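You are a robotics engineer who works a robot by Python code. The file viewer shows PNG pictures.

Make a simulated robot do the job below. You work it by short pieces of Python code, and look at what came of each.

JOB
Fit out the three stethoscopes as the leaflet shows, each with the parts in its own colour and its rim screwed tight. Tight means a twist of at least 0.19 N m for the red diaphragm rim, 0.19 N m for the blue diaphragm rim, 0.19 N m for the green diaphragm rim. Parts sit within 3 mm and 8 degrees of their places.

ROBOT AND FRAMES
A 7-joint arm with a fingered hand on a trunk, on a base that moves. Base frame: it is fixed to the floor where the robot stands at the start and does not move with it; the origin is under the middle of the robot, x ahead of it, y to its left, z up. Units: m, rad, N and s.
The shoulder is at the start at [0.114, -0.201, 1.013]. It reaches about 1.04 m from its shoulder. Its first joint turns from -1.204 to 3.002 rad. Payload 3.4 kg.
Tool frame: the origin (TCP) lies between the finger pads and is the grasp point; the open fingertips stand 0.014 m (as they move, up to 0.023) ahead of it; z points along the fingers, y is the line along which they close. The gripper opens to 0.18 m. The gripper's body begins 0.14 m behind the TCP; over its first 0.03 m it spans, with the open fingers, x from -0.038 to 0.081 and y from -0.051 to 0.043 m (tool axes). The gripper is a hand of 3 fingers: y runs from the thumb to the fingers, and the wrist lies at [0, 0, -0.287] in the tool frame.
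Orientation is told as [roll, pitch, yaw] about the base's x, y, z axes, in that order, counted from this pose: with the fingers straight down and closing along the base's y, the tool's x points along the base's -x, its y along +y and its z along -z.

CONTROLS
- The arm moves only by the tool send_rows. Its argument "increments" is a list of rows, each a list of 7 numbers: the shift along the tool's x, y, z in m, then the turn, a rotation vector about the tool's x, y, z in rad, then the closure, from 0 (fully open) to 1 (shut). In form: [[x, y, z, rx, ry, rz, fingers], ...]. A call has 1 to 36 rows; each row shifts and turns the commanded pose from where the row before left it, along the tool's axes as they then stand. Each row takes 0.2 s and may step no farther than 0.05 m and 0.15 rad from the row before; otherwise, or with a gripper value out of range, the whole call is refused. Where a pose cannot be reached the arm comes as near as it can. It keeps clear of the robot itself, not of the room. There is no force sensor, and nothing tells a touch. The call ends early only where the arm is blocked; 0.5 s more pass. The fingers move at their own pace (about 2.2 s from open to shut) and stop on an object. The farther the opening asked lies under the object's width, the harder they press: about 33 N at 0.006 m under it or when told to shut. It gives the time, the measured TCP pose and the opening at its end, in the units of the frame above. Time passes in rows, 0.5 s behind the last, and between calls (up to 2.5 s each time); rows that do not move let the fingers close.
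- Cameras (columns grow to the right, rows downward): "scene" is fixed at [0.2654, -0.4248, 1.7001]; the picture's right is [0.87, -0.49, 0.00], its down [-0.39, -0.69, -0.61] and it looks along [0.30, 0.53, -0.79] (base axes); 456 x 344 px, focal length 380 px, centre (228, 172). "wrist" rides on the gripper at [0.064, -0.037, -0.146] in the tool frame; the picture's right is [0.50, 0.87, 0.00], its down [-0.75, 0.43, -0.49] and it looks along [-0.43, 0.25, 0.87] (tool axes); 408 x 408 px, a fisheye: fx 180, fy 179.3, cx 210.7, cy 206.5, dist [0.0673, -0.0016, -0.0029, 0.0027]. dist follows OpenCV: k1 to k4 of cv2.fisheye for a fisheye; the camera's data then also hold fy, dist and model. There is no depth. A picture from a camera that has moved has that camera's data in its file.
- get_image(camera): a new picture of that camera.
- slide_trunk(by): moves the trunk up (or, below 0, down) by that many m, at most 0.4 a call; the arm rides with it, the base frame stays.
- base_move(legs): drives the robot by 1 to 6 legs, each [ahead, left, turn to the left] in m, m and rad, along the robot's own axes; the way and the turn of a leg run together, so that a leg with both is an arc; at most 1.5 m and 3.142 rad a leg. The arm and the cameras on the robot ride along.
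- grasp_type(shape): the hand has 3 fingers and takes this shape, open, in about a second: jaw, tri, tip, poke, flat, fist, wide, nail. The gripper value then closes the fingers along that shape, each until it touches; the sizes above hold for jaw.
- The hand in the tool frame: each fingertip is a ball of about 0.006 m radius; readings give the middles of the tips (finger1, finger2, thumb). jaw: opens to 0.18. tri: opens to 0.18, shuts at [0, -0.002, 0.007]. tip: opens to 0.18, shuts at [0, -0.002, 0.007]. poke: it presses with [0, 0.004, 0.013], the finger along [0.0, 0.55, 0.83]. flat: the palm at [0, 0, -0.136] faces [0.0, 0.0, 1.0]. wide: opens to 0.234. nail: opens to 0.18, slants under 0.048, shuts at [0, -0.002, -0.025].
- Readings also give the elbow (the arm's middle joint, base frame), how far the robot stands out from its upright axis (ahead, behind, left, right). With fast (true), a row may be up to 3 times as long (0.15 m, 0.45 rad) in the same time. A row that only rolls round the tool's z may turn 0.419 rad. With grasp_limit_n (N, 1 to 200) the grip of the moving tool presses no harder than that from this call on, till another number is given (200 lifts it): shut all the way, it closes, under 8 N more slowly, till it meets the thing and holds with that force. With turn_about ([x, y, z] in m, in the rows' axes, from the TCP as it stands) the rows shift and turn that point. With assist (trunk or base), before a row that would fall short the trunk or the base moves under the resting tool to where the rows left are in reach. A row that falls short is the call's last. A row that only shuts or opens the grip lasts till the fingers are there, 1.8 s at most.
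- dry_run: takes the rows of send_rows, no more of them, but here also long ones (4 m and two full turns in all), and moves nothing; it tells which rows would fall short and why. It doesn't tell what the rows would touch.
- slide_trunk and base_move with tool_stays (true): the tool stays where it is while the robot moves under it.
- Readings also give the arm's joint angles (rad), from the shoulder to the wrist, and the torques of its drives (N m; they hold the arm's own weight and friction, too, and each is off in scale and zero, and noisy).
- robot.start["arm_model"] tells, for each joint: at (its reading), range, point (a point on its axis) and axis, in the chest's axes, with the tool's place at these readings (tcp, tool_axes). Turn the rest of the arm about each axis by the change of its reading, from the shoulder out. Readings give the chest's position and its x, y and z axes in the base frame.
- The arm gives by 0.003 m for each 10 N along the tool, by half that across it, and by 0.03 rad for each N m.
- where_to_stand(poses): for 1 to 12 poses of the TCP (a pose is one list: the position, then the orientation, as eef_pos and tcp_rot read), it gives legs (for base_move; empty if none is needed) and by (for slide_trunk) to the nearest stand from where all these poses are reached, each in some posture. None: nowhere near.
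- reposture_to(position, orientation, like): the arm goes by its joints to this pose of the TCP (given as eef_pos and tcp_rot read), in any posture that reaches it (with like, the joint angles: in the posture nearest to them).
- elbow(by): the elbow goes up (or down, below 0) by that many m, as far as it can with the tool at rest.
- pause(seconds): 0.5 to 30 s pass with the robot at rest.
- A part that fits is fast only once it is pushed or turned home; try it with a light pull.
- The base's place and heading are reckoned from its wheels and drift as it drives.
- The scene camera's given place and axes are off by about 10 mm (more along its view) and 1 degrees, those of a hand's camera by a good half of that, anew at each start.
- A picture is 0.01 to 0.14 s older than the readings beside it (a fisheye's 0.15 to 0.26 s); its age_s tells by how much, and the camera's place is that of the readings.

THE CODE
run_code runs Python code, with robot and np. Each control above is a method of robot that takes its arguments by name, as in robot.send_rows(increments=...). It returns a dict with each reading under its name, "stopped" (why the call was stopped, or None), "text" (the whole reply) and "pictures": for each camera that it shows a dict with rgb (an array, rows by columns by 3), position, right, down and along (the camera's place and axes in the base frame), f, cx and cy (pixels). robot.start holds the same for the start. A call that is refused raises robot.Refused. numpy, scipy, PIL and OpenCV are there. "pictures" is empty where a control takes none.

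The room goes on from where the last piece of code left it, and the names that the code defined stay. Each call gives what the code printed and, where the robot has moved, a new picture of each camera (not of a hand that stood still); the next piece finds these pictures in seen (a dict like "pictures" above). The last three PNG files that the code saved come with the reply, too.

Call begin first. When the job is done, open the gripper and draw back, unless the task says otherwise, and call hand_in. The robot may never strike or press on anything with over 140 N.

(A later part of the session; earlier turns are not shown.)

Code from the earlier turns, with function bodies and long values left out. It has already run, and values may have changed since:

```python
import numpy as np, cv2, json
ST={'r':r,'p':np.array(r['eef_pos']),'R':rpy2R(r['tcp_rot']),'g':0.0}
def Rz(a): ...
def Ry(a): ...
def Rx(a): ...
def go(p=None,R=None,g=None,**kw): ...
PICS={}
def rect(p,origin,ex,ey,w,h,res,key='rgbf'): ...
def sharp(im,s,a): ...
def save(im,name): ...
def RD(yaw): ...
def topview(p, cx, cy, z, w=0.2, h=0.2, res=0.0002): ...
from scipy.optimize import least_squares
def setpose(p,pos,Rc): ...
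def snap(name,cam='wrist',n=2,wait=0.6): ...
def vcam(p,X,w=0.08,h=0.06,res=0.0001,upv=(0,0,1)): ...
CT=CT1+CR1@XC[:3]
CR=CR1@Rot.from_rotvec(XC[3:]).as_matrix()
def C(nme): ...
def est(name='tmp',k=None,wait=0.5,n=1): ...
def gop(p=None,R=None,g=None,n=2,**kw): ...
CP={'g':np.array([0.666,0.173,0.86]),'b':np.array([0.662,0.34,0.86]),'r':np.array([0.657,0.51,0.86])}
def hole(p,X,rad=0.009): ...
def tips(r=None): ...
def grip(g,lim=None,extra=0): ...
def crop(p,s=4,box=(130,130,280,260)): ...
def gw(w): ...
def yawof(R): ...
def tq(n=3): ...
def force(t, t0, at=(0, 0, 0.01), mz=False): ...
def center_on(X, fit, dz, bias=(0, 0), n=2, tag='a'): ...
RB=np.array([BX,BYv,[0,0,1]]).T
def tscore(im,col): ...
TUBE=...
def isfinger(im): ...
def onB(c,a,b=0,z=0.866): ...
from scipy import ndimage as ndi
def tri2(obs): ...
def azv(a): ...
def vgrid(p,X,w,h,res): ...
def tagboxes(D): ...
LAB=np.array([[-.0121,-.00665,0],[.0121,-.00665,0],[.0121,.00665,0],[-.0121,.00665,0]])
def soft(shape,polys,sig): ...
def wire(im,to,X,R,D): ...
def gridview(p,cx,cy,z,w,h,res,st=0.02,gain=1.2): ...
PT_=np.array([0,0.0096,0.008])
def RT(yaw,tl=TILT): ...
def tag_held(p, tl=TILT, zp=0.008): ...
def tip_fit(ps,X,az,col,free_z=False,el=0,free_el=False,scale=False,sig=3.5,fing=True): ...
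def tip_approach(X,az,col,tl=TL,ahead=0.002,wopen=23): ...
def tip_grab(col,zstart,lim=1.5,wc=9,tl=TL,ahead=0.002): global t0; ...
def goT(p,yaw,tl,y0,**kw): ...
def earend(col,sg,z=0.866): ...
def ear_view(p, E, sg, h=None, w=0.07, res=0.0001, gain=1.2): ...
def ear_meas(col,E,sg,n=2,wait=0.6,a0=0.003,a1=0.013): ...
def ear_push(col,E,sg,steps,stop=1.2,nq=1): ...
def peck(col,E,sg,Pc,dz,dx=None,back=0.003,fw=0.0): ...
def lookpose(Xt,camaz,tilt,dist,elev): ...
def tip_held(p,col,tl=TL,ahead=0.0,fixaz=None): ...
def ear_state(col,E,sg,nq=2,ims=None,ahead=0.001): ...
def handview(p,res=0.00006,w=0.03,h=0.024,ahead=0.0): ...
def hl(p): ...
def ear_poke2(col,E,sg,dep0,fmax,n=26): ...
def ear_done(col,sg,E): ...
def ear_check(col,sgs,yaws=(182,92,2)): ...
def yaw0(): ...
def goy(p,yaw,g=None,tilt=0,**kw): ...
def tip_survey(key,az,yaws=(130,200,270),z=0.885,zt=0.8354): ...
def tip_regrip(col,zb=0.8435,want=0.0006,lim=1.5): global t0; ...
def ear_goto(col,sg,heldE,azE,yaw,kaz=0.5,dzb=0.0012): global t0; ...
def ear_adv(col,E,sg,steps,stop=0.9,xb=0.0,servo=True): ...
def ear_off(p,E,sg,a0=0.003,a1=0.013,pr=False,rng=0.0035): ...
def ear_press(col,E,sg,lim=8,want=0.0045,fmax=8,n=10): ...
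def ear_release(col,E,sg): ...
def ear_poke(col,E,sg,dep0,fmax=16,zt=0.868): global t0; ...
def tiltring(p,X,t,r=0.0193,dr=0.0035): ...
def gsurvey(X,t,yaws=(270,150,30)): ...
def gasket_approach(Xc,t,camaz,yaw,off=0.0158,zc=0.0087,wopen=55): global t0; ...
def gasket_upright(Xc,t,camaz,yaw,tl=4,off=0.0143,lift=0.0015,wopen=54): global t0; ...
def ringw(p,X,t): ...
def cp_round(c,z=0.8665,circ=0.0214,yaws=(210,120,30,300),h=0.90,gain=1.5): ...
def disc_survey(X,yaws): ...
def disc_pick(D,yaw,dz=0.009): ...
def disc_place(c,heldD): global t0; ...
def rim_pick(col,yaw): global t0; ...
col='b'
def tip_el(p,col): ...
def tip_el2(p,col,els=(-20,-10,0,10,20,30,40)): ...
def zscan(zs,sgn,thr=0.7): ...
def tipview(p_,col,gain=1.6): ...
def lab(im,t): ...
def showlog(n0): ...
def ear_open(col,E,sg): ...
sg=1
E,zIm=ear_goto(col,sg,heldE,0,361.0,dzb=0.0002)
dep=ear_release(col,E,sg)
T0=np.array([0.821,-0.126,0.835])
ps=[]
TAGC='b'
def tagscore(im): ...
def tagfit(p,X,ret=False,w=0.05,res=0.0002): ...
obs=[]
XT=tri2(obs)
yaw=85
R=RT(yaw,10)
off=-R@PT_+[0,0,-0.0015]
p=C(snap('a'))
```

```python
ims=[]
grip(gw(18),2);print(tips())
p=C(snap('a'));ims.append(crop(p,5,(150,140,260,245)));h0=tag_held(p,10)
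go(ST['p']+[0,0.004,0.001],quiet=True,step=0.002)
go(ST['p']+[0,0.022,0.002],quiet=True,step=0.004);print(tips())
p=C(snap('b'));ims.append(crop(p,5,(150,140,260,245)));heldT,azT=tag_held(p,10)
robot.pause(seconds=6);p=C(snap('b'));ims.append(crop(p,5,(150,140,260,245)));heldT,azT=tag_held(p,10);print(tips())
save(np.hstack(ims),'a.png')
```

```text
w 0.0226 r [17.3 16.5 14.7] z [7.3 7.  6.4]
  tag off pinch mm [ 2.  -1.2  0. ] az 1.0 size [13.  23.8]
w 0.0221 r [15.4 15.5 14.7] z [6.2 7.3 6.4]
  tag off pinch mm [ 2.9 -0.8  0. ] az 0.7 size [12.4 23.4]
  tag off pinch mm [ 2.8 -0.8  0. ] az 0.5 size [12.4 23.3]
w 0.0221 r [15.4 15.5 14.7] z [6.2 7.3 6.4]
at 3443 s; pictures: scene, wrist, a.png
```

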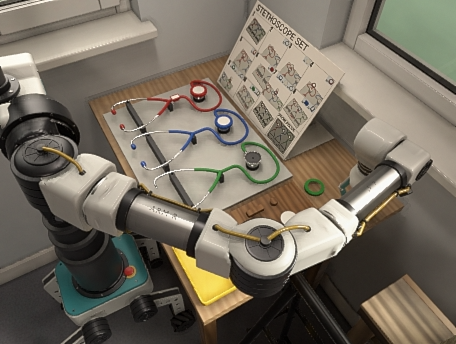

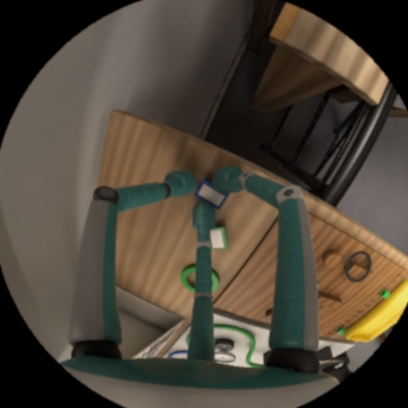

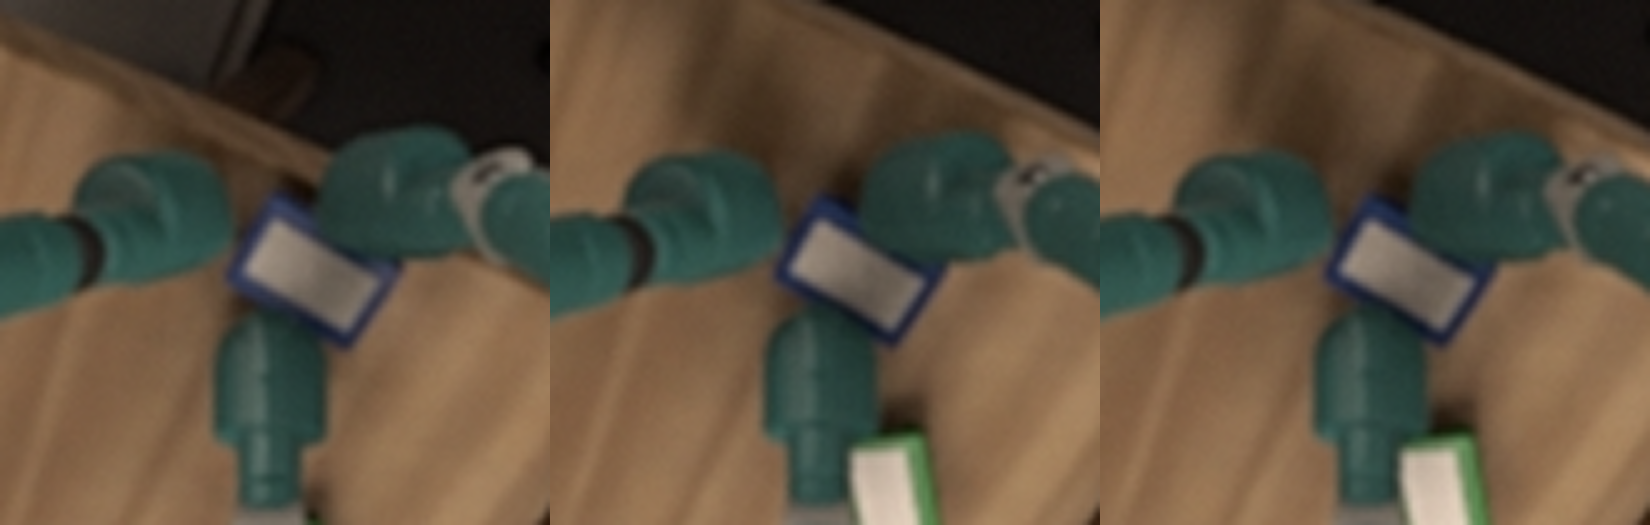

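```python
go(ST['p']+[0,0,0.008],quiet=True,step=0.003);p=C(snap('b'));heldT,azT=tag_held(p,10);print(tips())
go([*ST['p'][:2],0.868],quiet=True,step=0.005)
go([0.74,-0.03,0.872],quiet=True,step=0.012);p=C(snap('b'));heldT,azT=tag_held(p,10);print(tips())
yawP=91.76-azT;RP=RT(yawP);offT=RP@heldT;T=onB('b',0.0845,z=0.8905)
go([0.66,0.05,0.905],RP,quiet=True,step=0.012,astep=0.05)
go([*(T-offT)[:2],0.91],quiet=True,step=0.014)
gop(T-offT,RP,step=0.006)
p=C(snap('b'));heldT,azT=tag_held(p,10);print(tips(),offT)
save(crop(p,5,(140,130,280,260)),'a.png')
```

```text
tag off pinch mm [ 2.8 -0.8  0. ] az 0.6 size [12.3 23.3]
w 0.0221 r [15.4 15.5 14.7] z [6.2 7.3 6.4]
  tag off pinch mm [ 2.9 -0.8  0. ] az -0.2 size [12.2 22.8]
w 0.0221 r [15.4 15.5 14.7] z [6.2 7.3 6.4]
gop [0.584  0.3384 0.8985] [array([-0.4,  1.5, -2.8]), array([ 0.5, -0.4,  0.6])] [-0.22 -0.08  0.22] q [ 1.69  0.39 -1.51  1.95 -1.7   1.62  1.52]
  tag off pinch mm [1.2 9.2 0. ] az 37.5 size [49.4 50.1]
w 0.0177 r [15.2 16.2 14.3] z [7.4 7.1 7.3] [-0.0052 -0.001  -0.008 ]
at 3460 s; pictures: scene, wrist, a.png
```

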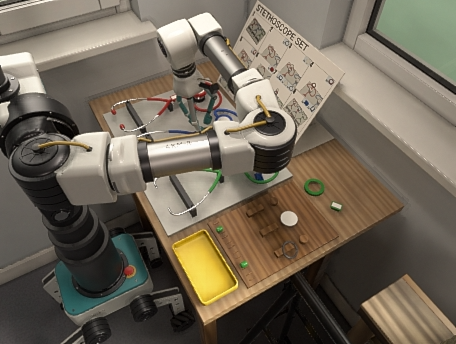

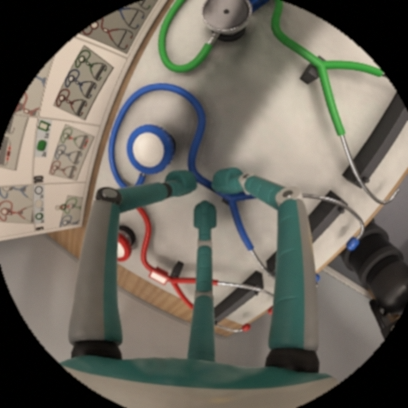

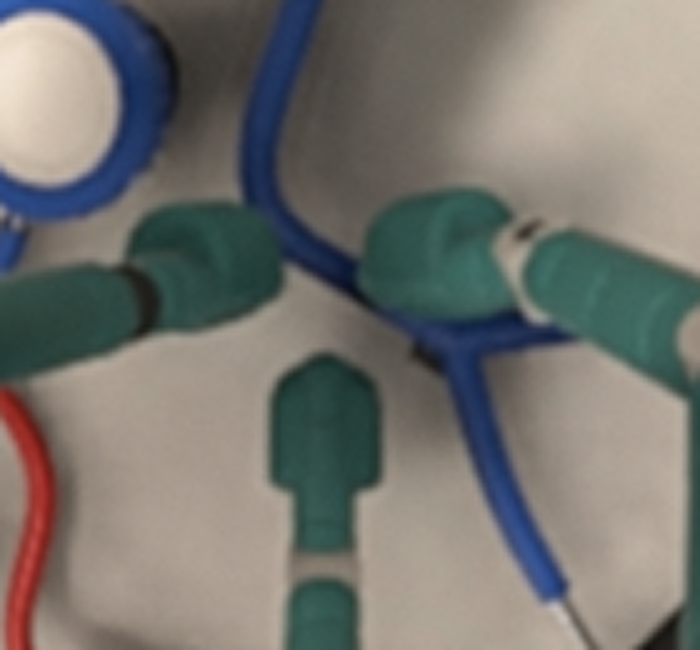

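```python
go([*ST['p'][:2],0.93],RD(92),quiet=True);grip(gw(90),3)
goy([0.63,0.15,0.93],92,quiet=True);est(k=0.9)
p=C(snap('f0',wait=0.8))
save(gridview(p,0.64,0.14,0.835,0.24,0.24,0.0003,st=0.02,gain=1.2),'a.png')
```

```text
at 3465 s; pictures: scene, wrist, a.png
```

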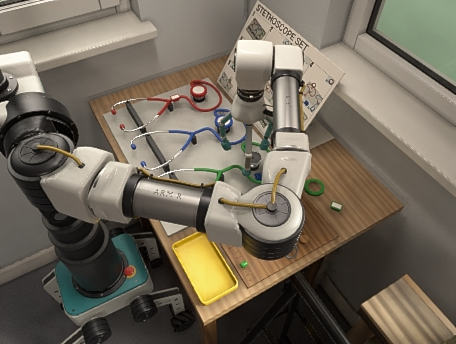

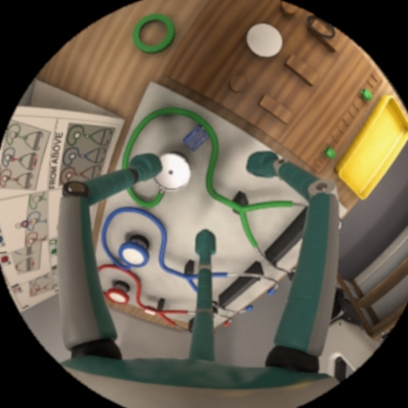

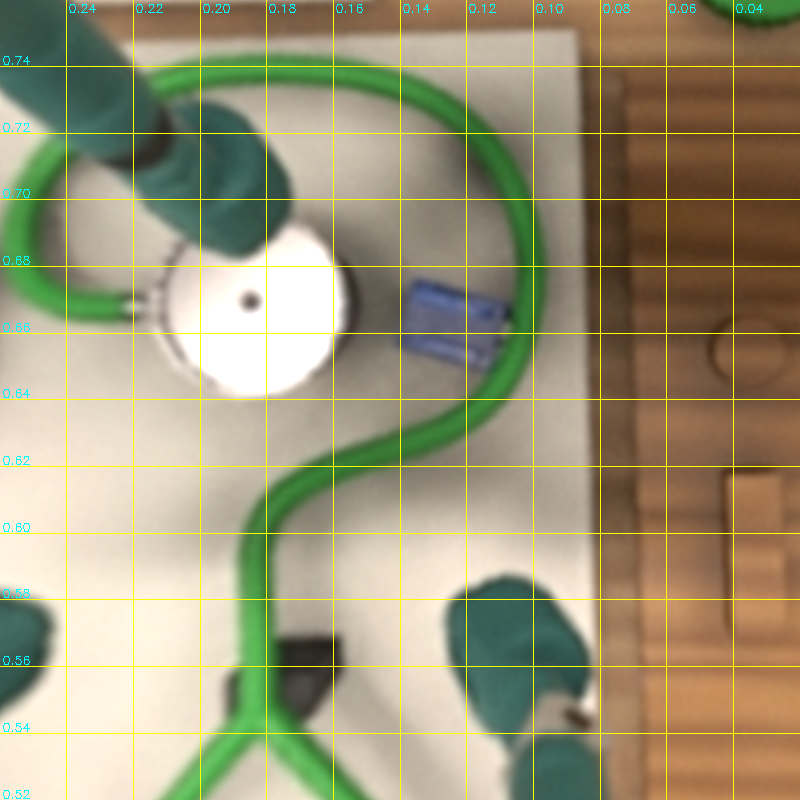

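```python
TD=np.array([0.6625,0.124,0.838]);ps=[]
grip(gw(80),3)
for yaw in (60,150,240,330):
    try: goy([TD[0],TD[1],0.90],yaw,quiet=True)
    except Exception as e: print('skip',yaw);continue
    ps.append(C(snap('bd%d'%yaw,wait=0.8,n=3)))
save(np.hstack([gridview(p_,TD[0],TD[1]+0.01,0.834,0.11,0.11,0.00025,st=0.02,gain=1.3) for p_ in ps]),'a.png')
save(np.hstack([np.clip(sharp(vcam(p_,TD,0.06,0.06,0.00014),6,0.8)*1.5,0,255) for p_ in ps]),'b.png')
print(np.round(TUBE,4));print(RB)
```

```text
would fall short: row 6 (row 6: joint 7 at its end (1 is at the shoulder); short by 0.0 m and 0.297 rad; another posture of the arm reaches the last pose; with assist the robot looks for a place from which the rows are in reach)
fingertips at the last pose, as now bent (base frame): [[0.641, 0.162, 0.895], [0.71, 0.122, 0.895], [0.641, 0.083, 0.894]]
skip 330
[[ 0.0003  0.0427 -0.0126]
 [ 0.0003  0.0483 -0.0125]
 [ 0.0011  0.054  -0.0129]
 [ 0.0029  0.0594 -0.0137]
 [ 0.0056  0.0643 -0.0148]
 [ 0.0091  0.0684 -0.0162]
 [ 0.0135  0.0715 -0.0179]
 [ 0.0185  0.0736 -0.0198]
 [ 0.0238  0.0746 -0.0217]
 [ 0.0292  0.0747 -0.0234]
 [ 0.0344  0.0737 -0.0249]
 [ 0.0395  0.0718 -0.026 ]
 [ 0.0442  0.0692 -0.0269]
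 [ 0.0487  0.0658 -0.0276]
 [ 0.0528  0.0618 -0.0281]
 [ 0.0565  0.0574 -0.0284]
 [ 0.0597  0.0525 -0.0285]
 [ 0.0625  0.0475 -0.0285]
 [ 0.0648  0.0422 -0.0284]
 [ 0.0666  0.0369 -0.0282]
 [ 0.0679  0.0316 -0.0279]
 [ 0.0688  0.0261 -0.0275]
 [ 0.0694  0.0205 -0.0272]
 [ 0.0698  0.0149 -0.027 ]
 [ 0.07    0.0093 -0.027 ]
 [ 0.0701  0.0038 -0.0272]
 [ 0.0699 -0.0018 -0.0276]
 [ 0.0696 -0.0074 -0.028 ]
 [ 0.069  -0.0131 -0.0282]
 [ 0.0681 -0.0188 -0.0284]
 [ 0.0669 -0.0244 -0.0286]
 [ 0.0654 -0.03   -0.0287]
 [ 0.0636 -0.0354 -0.0287]
 [ 0.0613 -0.0406 -0.0287]
 [ 0.0586 -0.0455 -0.0287]
 [ 0.0555 -0.0501 -0.0287]
 [ 0.0519 -0.0543 -0.0287]
 [ 0.0478 -0.0581 -0.0288]
 [ 0.0434 -0.0615 -0.0288]
 [ 0.0386 -0.0645 -0.0288]
 [ 0.0336 -0.067  -0.0288]
 [ 0.0283 -0.069  -0.0287]
 [ 0.0228 -0.0706 -0.0287]
 [ 0.0171 -0.0717 -0.0286]
 [ 0.0114 -0.0723 -0.0284]
 [ 0.0056 -0.0723 -0.0282]
 [-0.0002 -0.0719 -0.0279]
 [-0.0058 -0.0709 -0.0274]
 [-0.0113 -0.0694 -0.0269]
 [-0.0165 -0.0674 -0.0261]
 [-0.0214 -0.0648 -0.0252]
 [-0.0258 -0.0618 -0.024 ]
 [-0.0297 -0.0583 -0.0225]
 [-0.033  -0.0543 -0.0207]
 [-0.0358 -0.0498 -0.0187]
 [-0.038  -0.0451 -0.0165]
 [-0.0399 -0.0401 -0.0143]
 [-0.0413 -0.0349 -0.0119]
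 [-0.0424 -0.0297 -0.0096]
 [-0.0434 -0.0245 -0.0074]
 [-0.0448 -0.0194 -0.0053]
 [-0.0467 -0.0146 -0.0033]
 [-0.0495 -0.0101 -0.0016]
 [-0.0532 -0.0062 -0.0001]
 [-0.0575 -0.003   0.001 ]
 [-0.0626 -0.0008  0.0018]
 [-0.0681  0.0003  0.0023]
 [-0.074   0.0006  0.0023]
 [-0.0798  0.0004  0.002 ]
 [-0.0853  0.      0.0014]]
[[ 0.9995 -0.0307  0.    ]
 [ 0.0307  0.9995  0.    ]
 [ 0.      0.      1.    ]]
at 3477 s; pictures: scene, wrist, a.png, b.png
```

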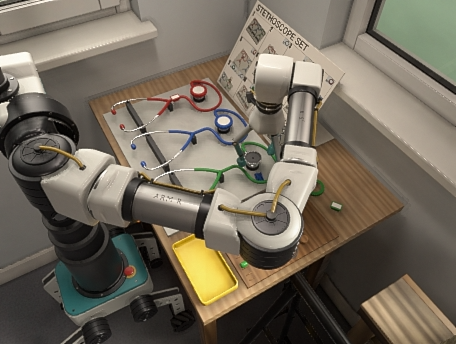

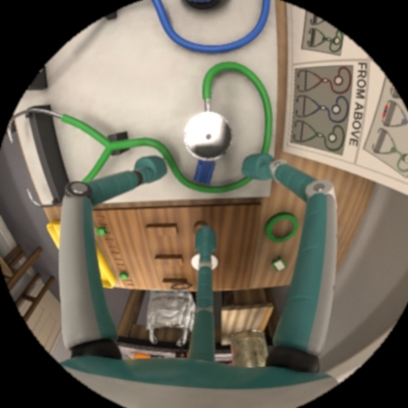

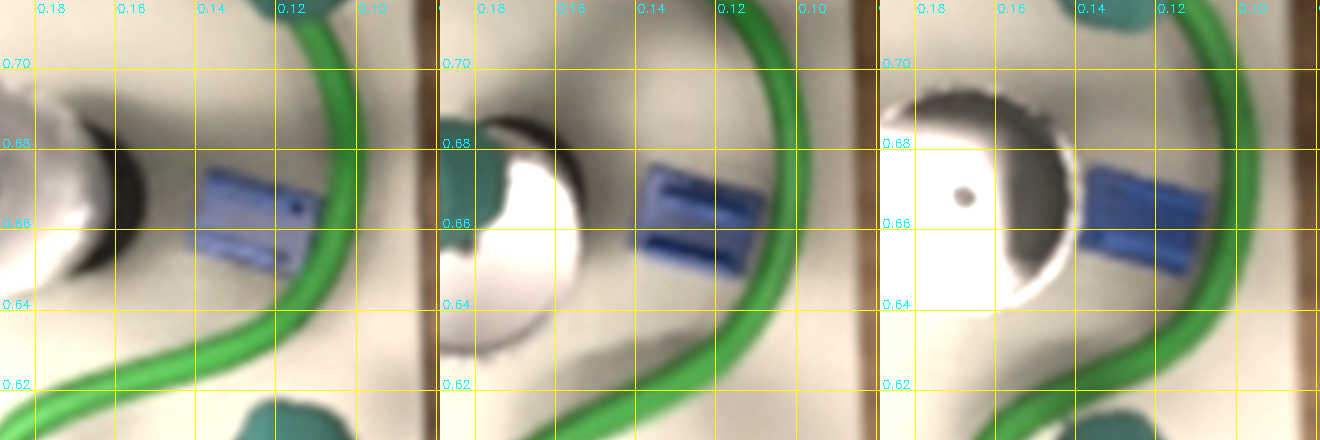

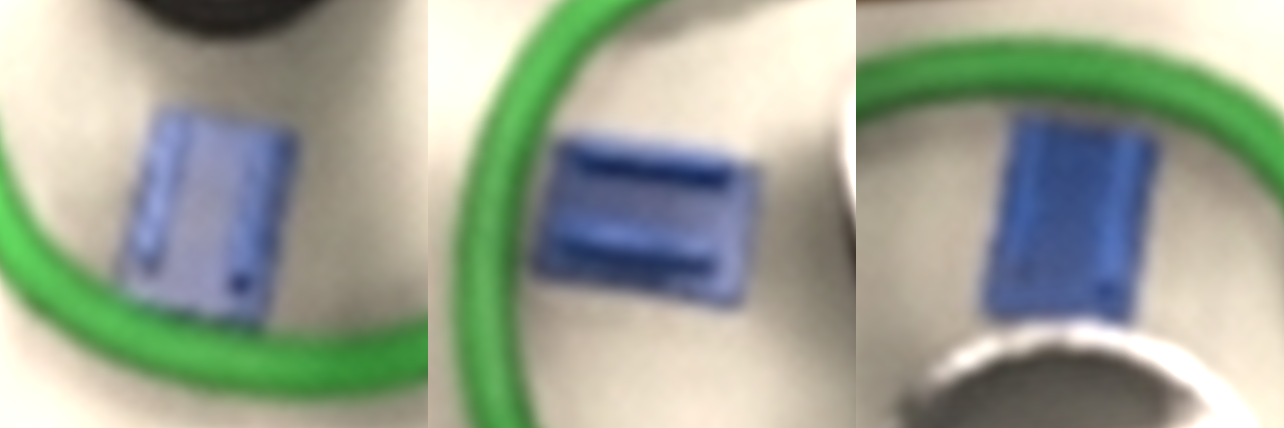

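```python
print(LAB)
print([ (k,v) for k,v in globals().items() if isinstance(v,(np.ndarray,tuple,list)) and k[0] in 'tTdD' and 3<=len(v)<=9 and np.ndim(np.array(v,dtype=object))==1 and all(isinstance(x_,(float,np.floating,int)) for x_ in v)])
```

```text
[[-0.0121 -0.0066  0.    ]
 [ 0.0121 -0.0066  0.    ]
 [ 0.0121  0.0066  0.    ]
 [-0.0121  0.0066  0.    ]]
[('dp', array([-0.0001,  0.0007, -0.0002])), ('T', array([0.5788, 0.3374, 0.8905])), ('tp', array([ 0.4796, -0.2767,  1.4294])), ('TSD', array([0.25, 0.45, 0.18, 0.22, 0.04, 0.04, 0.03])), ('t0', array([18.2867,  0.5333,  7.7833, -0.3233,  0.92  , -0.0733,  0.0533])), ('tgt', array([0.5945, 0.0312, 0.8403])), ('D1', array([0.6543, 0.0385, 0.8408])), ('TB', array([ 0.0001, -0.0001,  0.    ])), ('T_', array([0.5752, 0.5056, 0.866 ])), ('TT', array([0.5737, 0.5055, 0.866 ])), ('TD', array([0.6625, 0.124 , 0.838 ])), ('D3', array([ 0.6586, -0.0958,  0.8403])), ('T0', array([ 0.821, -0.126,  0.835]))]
at 3477 s; pictures: none, as the robot has not moved
```

```python
TDm=np.array([0.0305,0.021,0.0025,0.0145,0.022,0.007,0.002])
def tagsil(ps,X,R,D,col,act,sig=3.5,blk=None):
    # silhouette fit; parameters: x,y,z (mm), rotation about base z, about own y, about own x (deg), 7 sizes (mm)
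    data=[]
    for p in ps:
        im,to=vgrid(p,X,0.06,0.06,0.0002);s=tscore(im,col);hi=np.percentile(s[s>0.5*np.percentile(s,97)],25);s=np.clip(s,None,hi)
        bad=isfinger(im)|((im[...,1]>1.15*im[...,0])&(im[...,1]>1.15*im[...,2]) if col!='g' else False)
        data.append((im,to,s,~ndi.binary_dilation(bad,iterations=5)))
    z0=np.r_[np.array(X)*1000,0,0,0,np.array(D)*1000];h=np.r_[0.2,0.2,0.2,1,1,1,[0.2]*7]
    def full(y): z=z0.copy();z[act]=y;return z
    def un(z): return z[:3]/1000,Rz(z[3])@R@Ry(z[4])@Rx(z[5]),z[6:]/1000
    def res(y):
        X_,R_,D_=un(full(y));out=[]
        for (im,to,s,ok),p in zip(data,ps):
            m=soft(s.shape,[to(X_+B@R_.T) for B in tagboxes(D_)],sig)
            if (p['position']-X_)@R_[:,2]>0: m=m-soft(s.shape,[to(X_+LAB@R_.T)],sig)
            A=np.c_[m[ok],np.ones(ok.sum())];c=np.linalg.lstsq(A,s[ok],rcond=None)[0];out.append((A@c-s[ok])[::3]/max(c[0],0.02))
        return np.concatenate(out)
    def jac(y): return np.stack([(res(y+np.eye(len(y))[i]*h[j])-res(y-np.eye(len(y))[i]*h[j]))/(2*h[j]) for i,j in enumerate(act)],1)
    s=least_squares(res,z0[act],jac=jac,max_nfev=12,x_scale=h[act]);z=full(s.x);X_,R_,D_=un(z)
    big=[]
    for d in data:
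        im=sharp(cv2.resize(d[0],None,fx=1.6,fy=1.6,interpolation=cv2.INTER_CUBIC),7,0.8)*1.4;big.append(wire(im,lambda P,to=d[1]:(to(P)+.5)*1.6-.5,X_,R_,D_))
    return X_,R_,D_,z,big,s.fun.std()
XU,RU,DU,z,ims,rm=tagsil(ps,[0.6622,0.1235,0.832],Rz(75)@Rx(180),TDm,'b',[0,1,3,6,7]);print(XU,z[3:],rm)
save(np.vstack([np.hstack(ims),np.hstack([np.clip(sharp(cv2.resize(vgrid(p_,[0.6622,0.1235,0.832],0.06,0.06,0.0002)[0],None,fx=1.6,fy=1.6,interpolation=cv2.INTER_CUBIC),7,0.8)*1.4,0,255) for p_ in ps])]),'a.png')
```

```text
[0.662  0.1245 0.832 ] [ 0.0735  0.      0.     29.5799 21.2896  2.5    14.5    22.      7.      2.    ] 0.08587943139190998
at 3477 s; pictures: a.png
```

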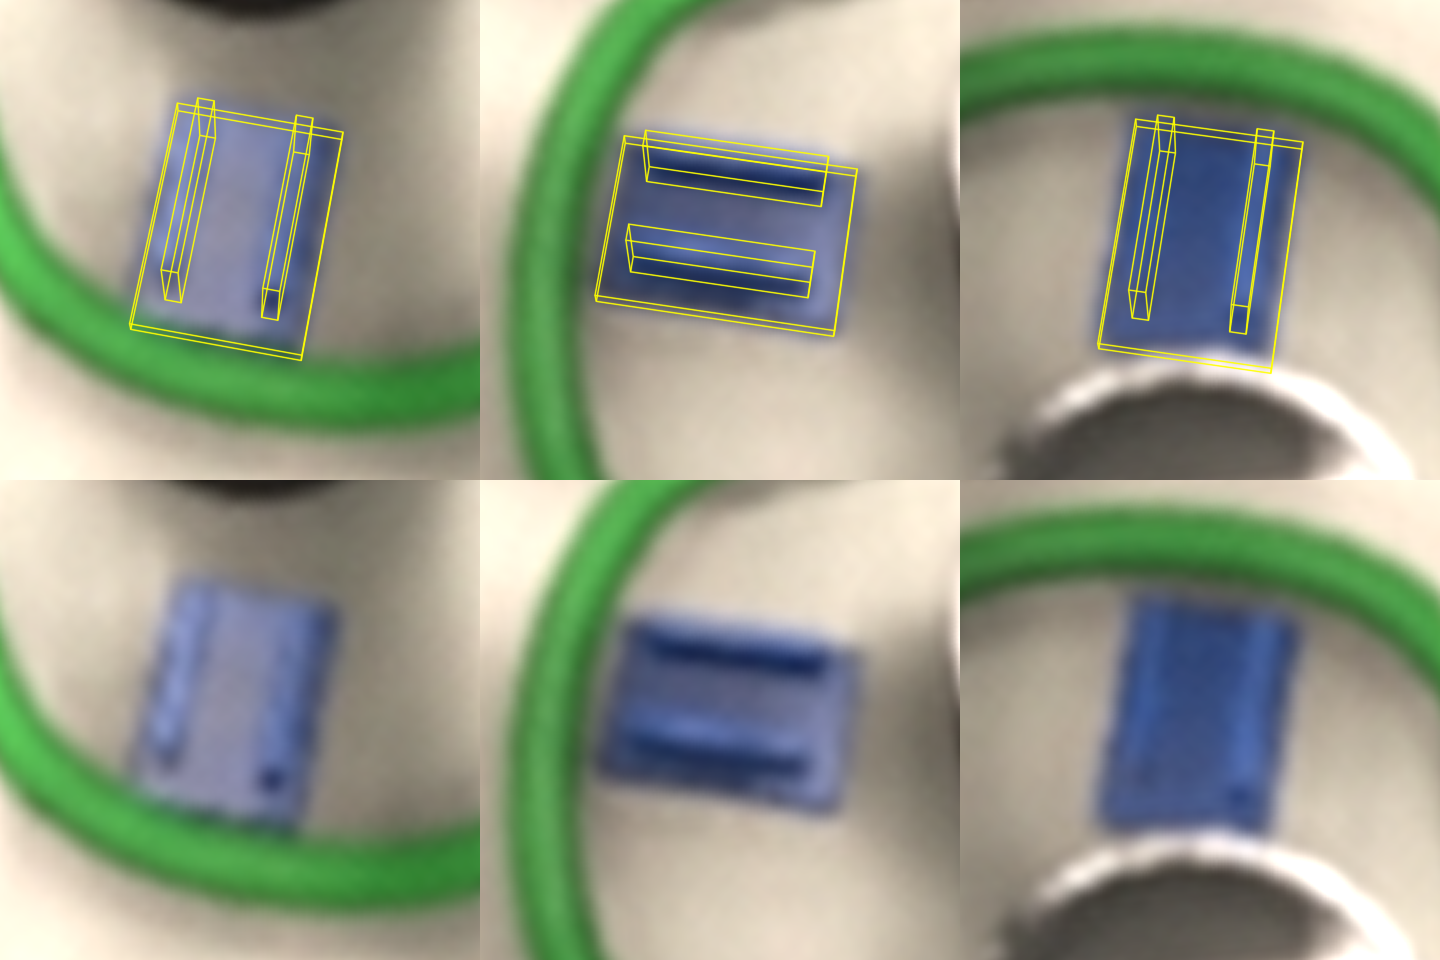

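```python
TD=np.array([0.030,0.0212,0.0025,0.0142,0.022,0.0072,0.0022])
q=setpose(C('ep2'),CT,CR)
# view of the thumb's plane (x=0): columns -y, rows +z
im=rect(q,np.array([0,0.02,-0.12]),np.array([0,-1.,0]),np.array([0,0,1.]),0.13,0.145,0.0002)
im=np.clip(im*1.3,0,255).astype(np.uint8).copy()
for k in range(0,14): cv2.line(im,(k*50,0),(k*50,im.shape[0]),(255,255,0),1);cv2.putText(im,'%d'%(k*10-20),(k*50+2,12),0,0.4,(0,255,255),1)
for k in range(0,15): cv2.line(im,(0,k*50),(im.shape[1],k*50),(255,255,0),1);cv2.putText(im,'%d'%(k*10-120),(2,k*50-2),0,0.4,(0,255,255),1)
save(im,'a.png');print(PICS['ep2']['st']['fingertips'])
```

```text
[[0.0126, 0.0071, 0.0072], [-0.0118, 0.006, 0.0071], [0.0003, -0.0107, 0.0072]]
at 3477 s; pictures: a.png
```

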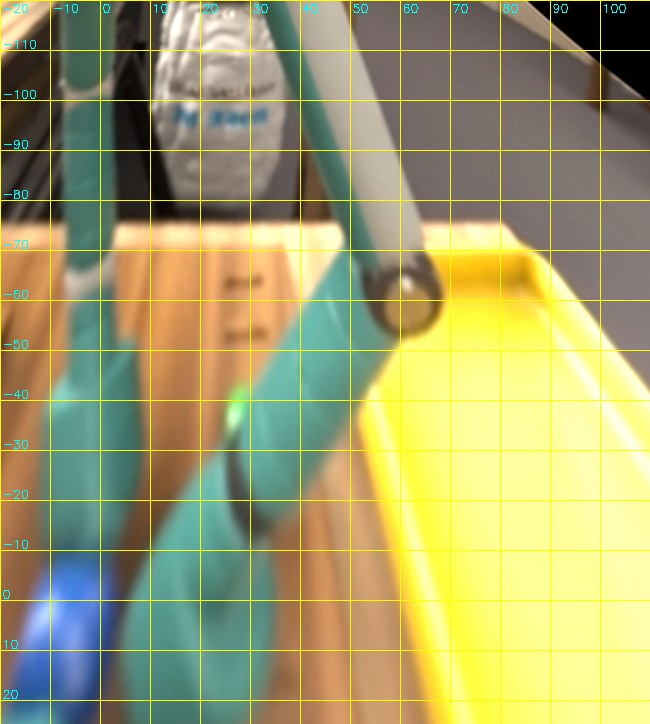

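```python
PL=np.array([0,0.0072,0.0072])
goy([XU[0],XU[1]-0.005,0.905],-15,quiet=True);grip(gw(27),2)
R=RT(-15,18);off=-R@PL+[0,0,0.0103]
gop(XU+off+[0,0,0.03],R,step=0.01);t0=tq(2);ims=[]
for h in (0.018,0.010,0.005):
    go([*ST['p'][:2],XU[2]+off[2]+h],quiet=True,step=0.003);F=force(tq(1),t0,at=PL);p=C(snap('a',wait=0))
    X1,_,_,z,im,rm=tagsil([p],XU,RU,TD,'b',[0,1]);d=X1+off-p['P'];print(h,np.round(d*1000,1),np.round(F,1),'%.2f'%rm);ims.append(im[0])
    if np.linalg.norm(F)>1.0: break
    go(ST['p']+np.r_[0.7*np.clip(d[:2],-0.002,0.002),0],quiet=True)
save(np.hstack(ims),'a.png');save(crop(p,5,(140,130,280,260)),'b.png')
```

```text
gop [0.6608 0.12   0.8814] [array([ 0.7, -1.9,  0.1]), array([ 0.4,  0.7, -1. ])] [-0.12 -0.12  0.22] q [ 1.72  0.65 -1.64  1.66 -1.64  1.83  2.82]
0.018 [ -0.3   0.7 -18.9] [0.  0.1 0.1] 0.05
0.01 [-0.1  1.1 -8.8] [ 0.   0.  -0.3] 0.06
0.005 [-0.3 -0.3 -3.9] [ 0.6 -0.1 -0.1] 0.06
at 3498 s; pictures: scene, wrist, a.png, b.png
```

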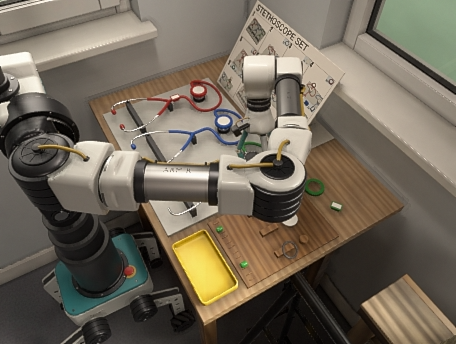

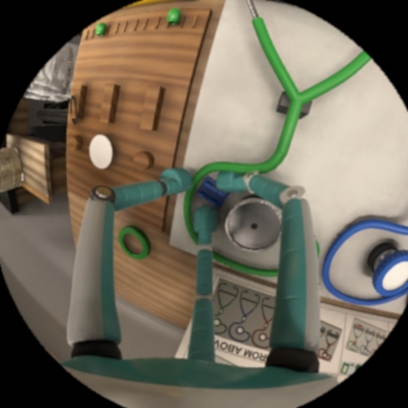

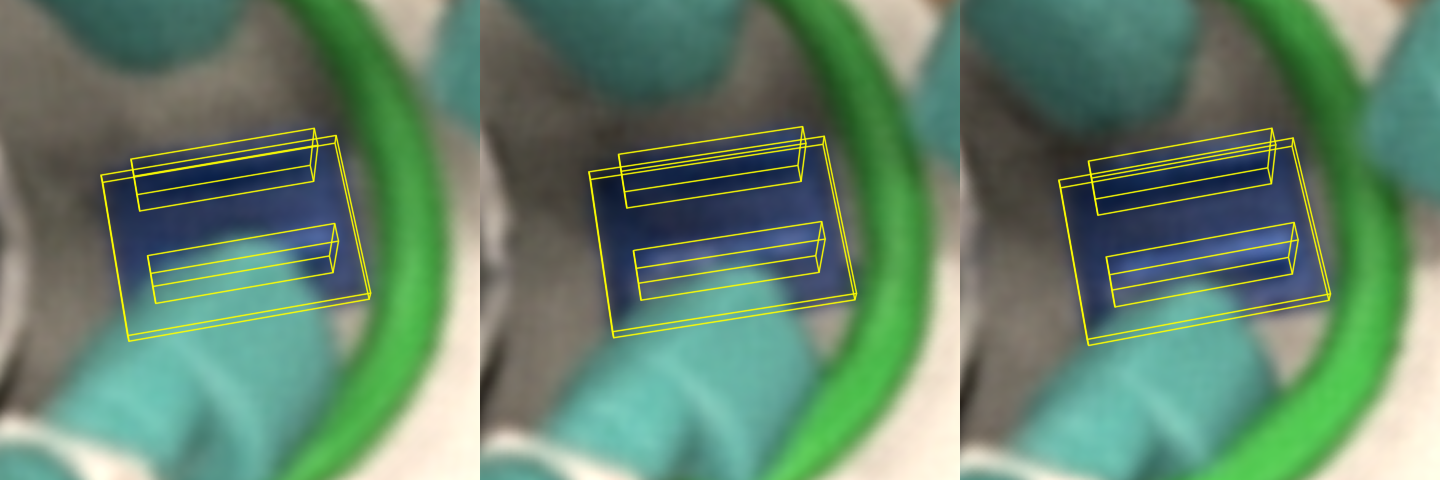

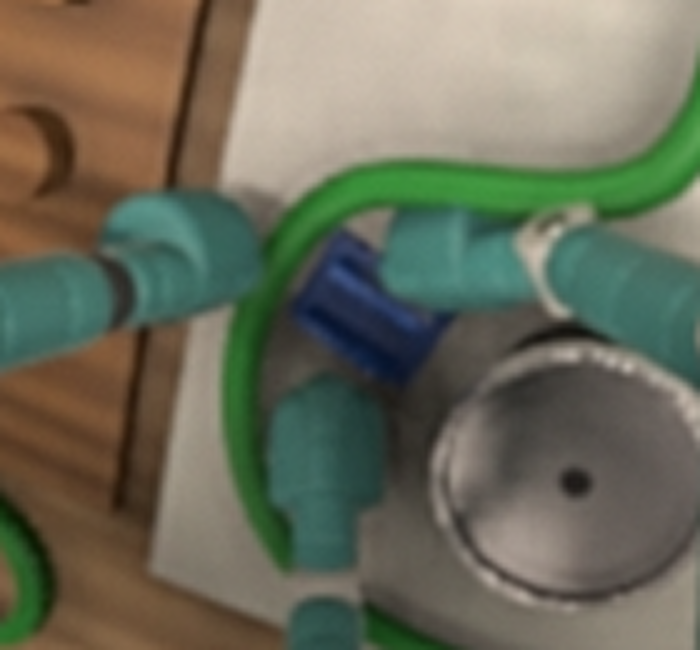

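```python
grip(gw(21),2);print(tips(),np.round(force(tq(2),t0,at=PL),1))
for h in (0.004,0.003,0.002,0.001,0.0):
    go([*ST['p'][:2],XU[2]+off[2]+h],quiet=True,step=0.002);F=force(tq(1),t0,at=PL);p=C(snap('a',wait=0))
    X1,_,_,z,im,rm=tagsil([p],XU,RU,TD,'b',[0,1]);d=X1+off-p['P'];print(h,np.round(d*1000,1),np.round(F,1),'%.2f'%rm)
    if np.linalg.norm(F)>1.5: break
save(im[0],'a.png');save(crop(p,5,(140,130,280,260)),'b.png')
```

```text
w 0.0213 r [17.4 17.4 17.5] z [7.3 6.7 7.2] [ 0.   0.1 -0.1]
0.004 [ 0.3 -1.8 -3.7] [0.5 0.2 0.4] 0.05
0.003 [ 0.4 -1.4 -3.4] [0.2 0.5 0. ] 0.05
0.002 [ 0.5 -1.8 -2.8] [1.1 0.8 2. ] 0.05
at 3503 s; pictures: scene, wrist, a.png, b.png
```

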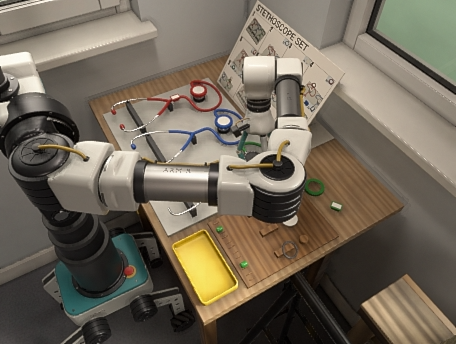

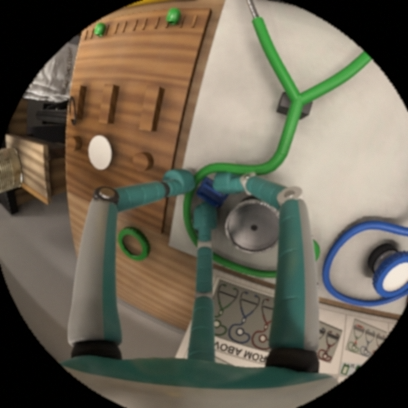

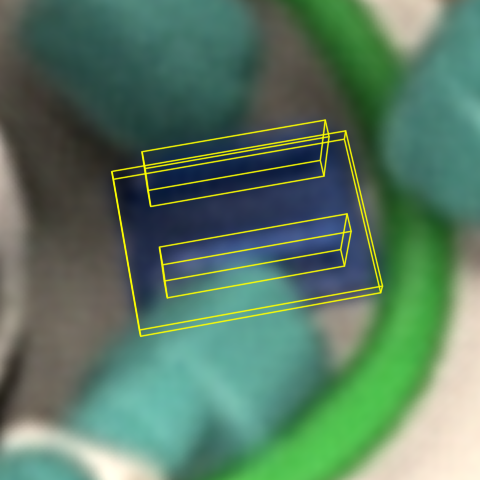

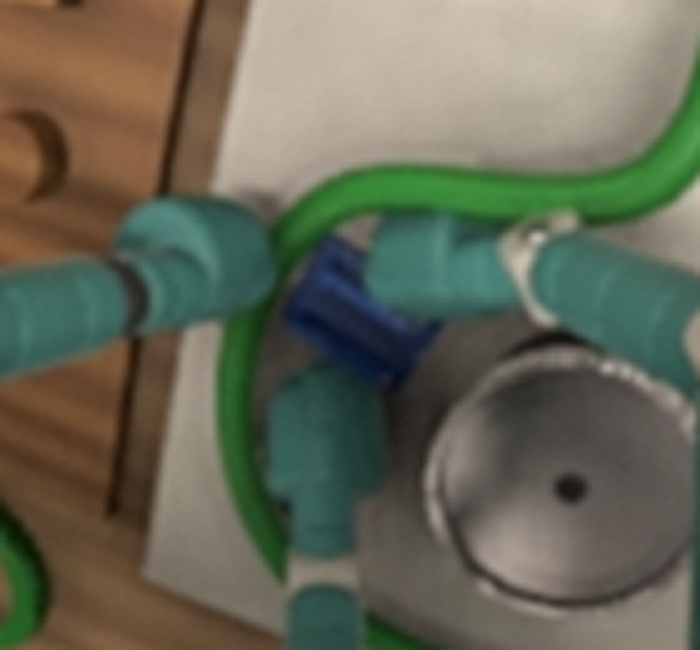

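```python
go(ST['p']+[0.0005,-0.0008,0.0005],quiet=True);grip(gw(12),1.2);print(tips(),np.round(force(tq(1),t0,at=PL),1))
go(ST['p']+[0.007,-0.0008,0],quiet=True,step=0.002);print(tips(),np.round(force(tq(1),t0,at=PL),1))
grip(gw(22),2);p=C(snap('a'))
X1,R1,_,z,im,rm=tagsil([p],XU+[0.007,-0.001,0],RU,TD,'b',[0,1,3]);d=X1+off-p['P'];print(X1,z[3],np.round(d*1000,1),'%.2f'%rm,tips())
save(im[0],'a.png');save(crop(p,5,(140,130,280,260)),'b.png')
```

```text
w 0.0179 r [14.9 14.4 14.3] z [7.1 6.3 6.5] [0.3 0.9 0.5]
w 0.0177 r [14.9 14.4 14.3] z [7.1 6.3 6.5] [-0.7  0.9  0.5]
[0.6681 0.1221 0.832 ] -1.8171091670097899 [-1.1 -1.5 -2.7] 0.05 w 0.0214 r [18.2 16.8 17.3] z [9.  7.  8.5]
at 3513 s; pictures: scene, wrist, a.png, b.png
```

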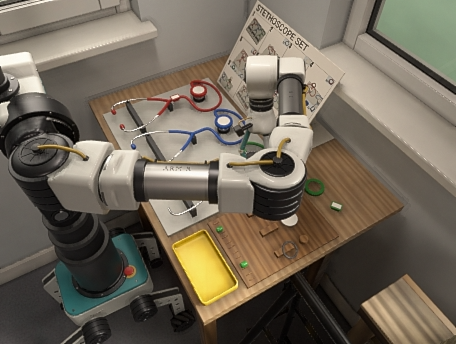

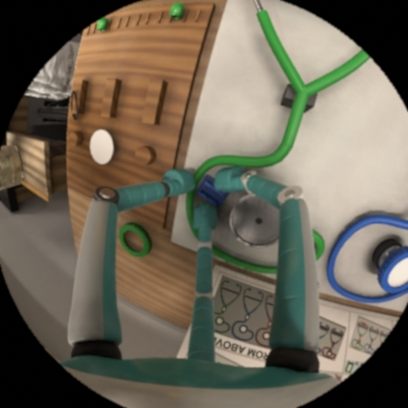

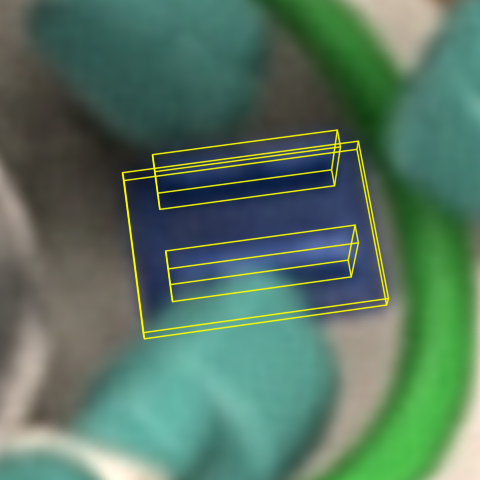

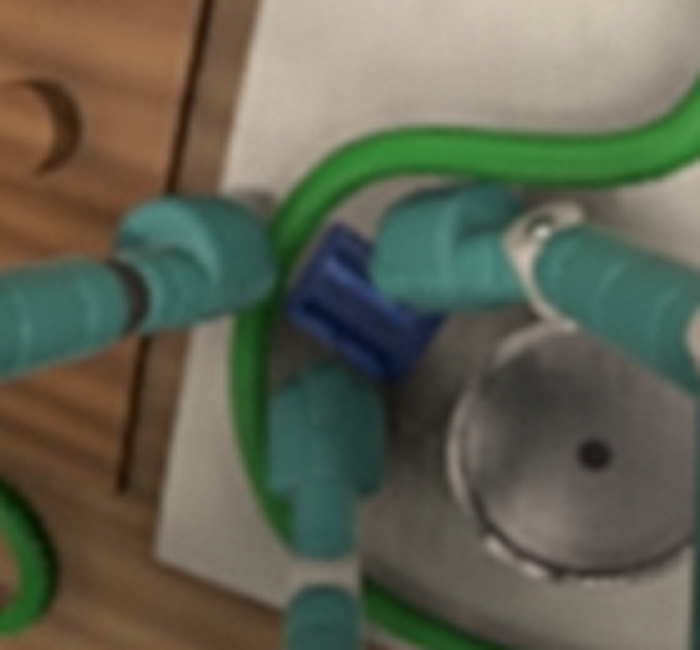

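```python
XU,RU=X1,R1
go(ST['p']+[-0.0008,-0.0008,0],quiet=True);t0=tq(2)
for h in (0.0015,0.0008,0.0,-0.0007):
    go([*ST['p'][:2],XU[2]+off[2]+h],quiet=True,step=0.002);F=force(tq(1),t0,at=PL);p=C(snap('a',wait=0))
    X1,_,_,z,im,rm=tagsil([p],XU,RU,TD,'b',[0,1]);d=X1+off-p['P'];print(h,np.round(d*1000,1),np.round(F,1),'%.2f'%rm)
    if np.linalg.norm(F)>1.0: break
save(crop(p,5,(140,130,280,260)),'b.png')
```

```text
0.0015 [-1.2 -0.5 -2. ] [-0.2  0.   0.4] 0.05
0.0008 [-0.8 -0.7 -0.7] [-0.   0.1  0.4] 0.05
0.0 [ 0.2 -0.5  0. ] [-0.1 -0.1 -0.1] 0.06
-0.0007 [ 0.2 -0.6 -0. ] [ 0.1 -0.  -0. ] 0.05
at 3518 s; pictures: scene, wrist, b.png
```

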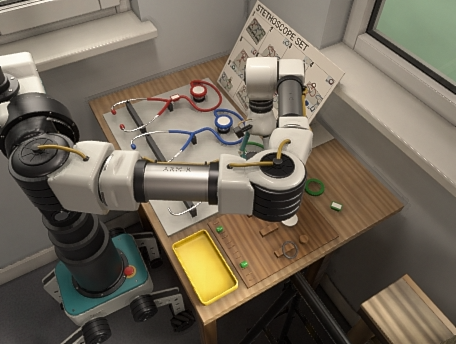

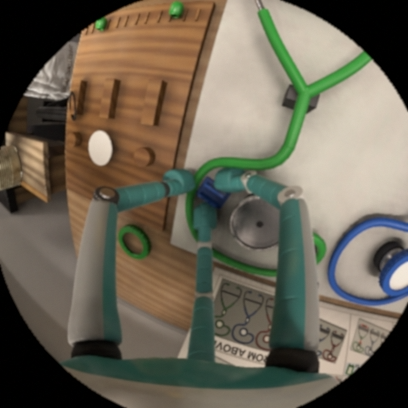

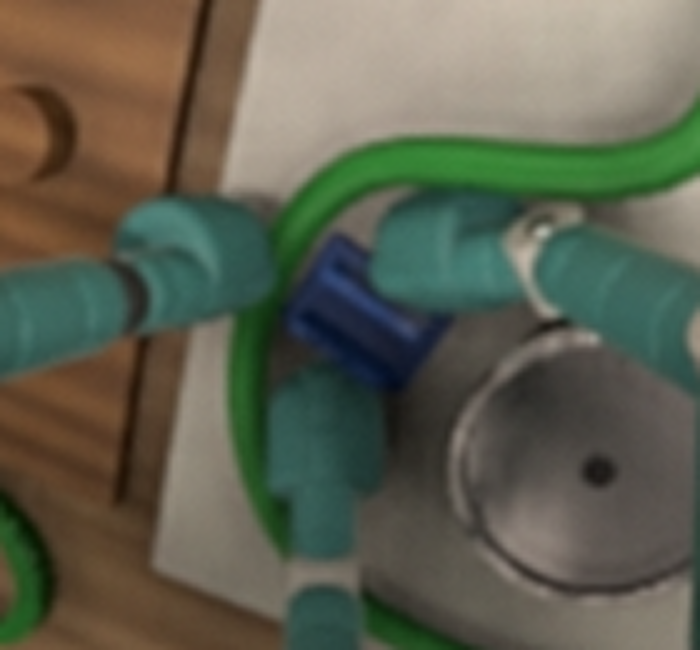

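```python
go(ST['p']+[0,0,-0.0005],quiet=True)
grip(gw(13),2);print(tips(),np.round(force(tq(1),t0,at=PL),1));ims=[crop(C(snap('a')),5,(160,150,260,240))]
go(ST['p']+[0,0,0.004],quiet=True,step=0.002);print(tips(),np.round(force(tq(1),t0,at=PL),1));p=C(snap('a'));ims.append(crop(p,5,(160,150,260,240)))
X1,R1,_,z,im,rm=tagsil([p],XU+[0,0,0.0035],RU,TD,'b',[0,1,3]);print('pinch in tag frame',np.round(1000*R1.T@(p['P']+p['R']@PL-X1),1),z[3],rm)
robot.pause(seconds=5);p=C(snap('a'));ims.append(crop(p,5,(160,150,260,240)));print(tips())
save(np.hstack(ims),'b.png');save(im[0],'a.png')
```

```text
w 0.0178 r [14.8 14.7 14.9] z [7.5 7.6 7.2] [-1.1 -1.   1.3]
w 0.0166 r [14.7 14.1 11.7] z [6.9 7.  6.6] [-0.3 -0.3 -0.3]
pinch in tag frame [ 1.1 -0.4 -8.5] -1.9497510040385988 0.047674005699120205
w 0.0164 r [14.7 14.1 11.7] z [6.9 7.  6.6]
at 3532 s; pictures: scene, wrist, b.png, a.png
```

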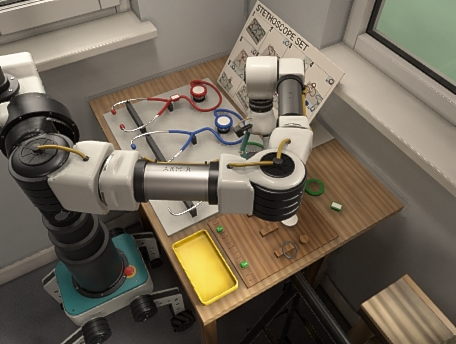

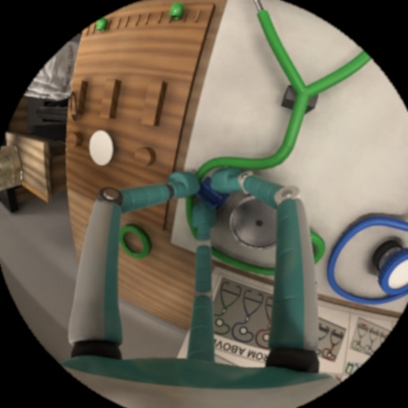

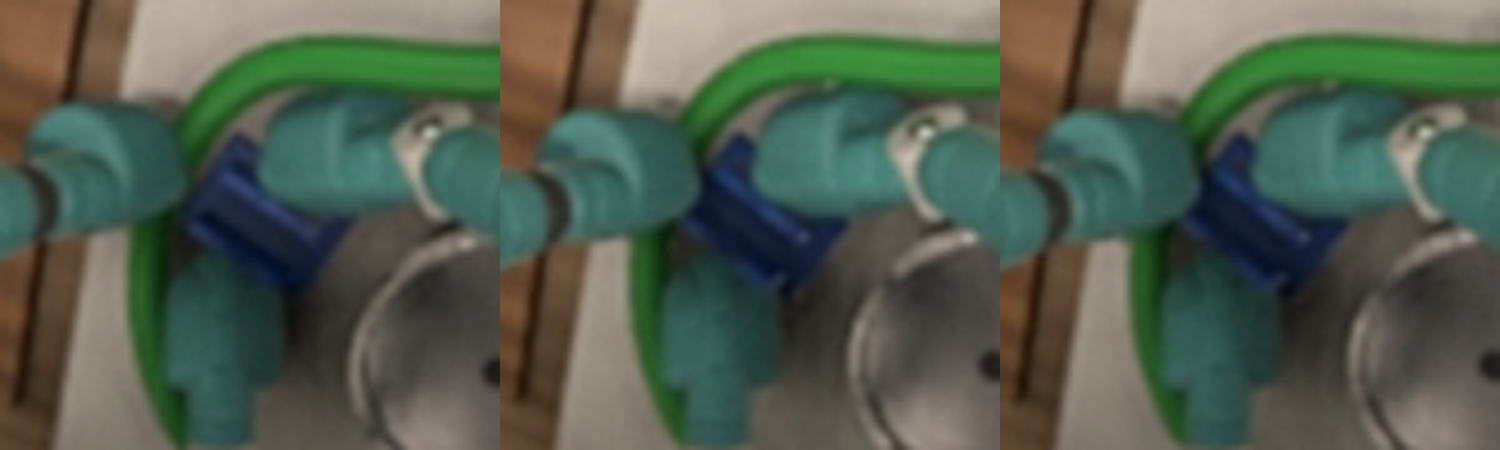

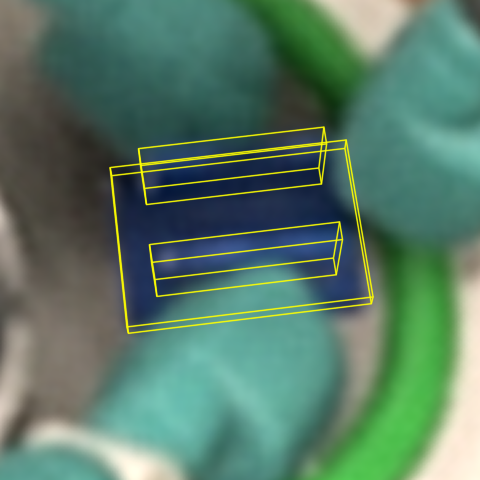

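```python
def pinchpos(): return ST['p']+ST['R']@PL
def gopinch(P,R=None,**kw):
    R=ST['R'] if R is None else R
    return go(np.array(P)-R@PL,R,quiet=True,**kw)
def tag_inhand(p,th0,col='b',pin=(1.0,0,-9.0),act=(0,1,3,4)):
    # tag pose for a legs pinch; th = pitch of the front above level (0: label down)
    yaw=yawof(p['R']);R_=Rz(yaw+90)@Ry(-th0)@Rx(180);Pp=p['P']+p['R']@PL;X_=Pp-R_@(np.array(pin)/1000)
    X1,R1,_,z,im,rm=tagsil([p],X_,R_,TD,col,list(act))
    print('  pitch %.1f yaw %.1f pinch in tag'%(th0+z[4],z[3]),np.round(1000*R1.T@(Pp-X1),1),'rms %.3f'%rm,tips(p['st']));return im[0]
P=pinchpos();gopinch([P[0],P[1]-0.002,0.86],step=0.003);p=C(snap('a'));ims=[tag_inhand(p,0)]
gopinch([P[0],P[1]-0.002,0.882],step=0.004)
u=azv(80);Q=np.r_[CP['g'][:2],0.8665]-0.025*u
gopinch(Q-0.022*u+[0,0,0.0165],RT(-10,0),step=0.003,astep=0.04);est(k=0.7)
p=C(snap('a'));ims.append(tag_inhand(p,18));print(hole(p,CP['g']))
save(np.hstack(ims),'a.png');save(crop(p,5,(140,130,280,260)),'b.png')
```

```text
pitch -4.4 yaw -3.2 pinch in tag [-0.  0. -9.] rms 0.064 w 0.0164 r [14.7 14.1 11.7] z [6.9 7.  6.6]
  pitch -3.0 yaw -8.2 pinch in tag [-3.1  0.6 -8.7] rms 0.074 w 0.0164 r [14.7 14.1 11.7] z [6.9 7.  6.6]
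[0.6693 0.1724 0.8645]
at 3540 s; pictures: scene, wrist, a.png, b.png
```

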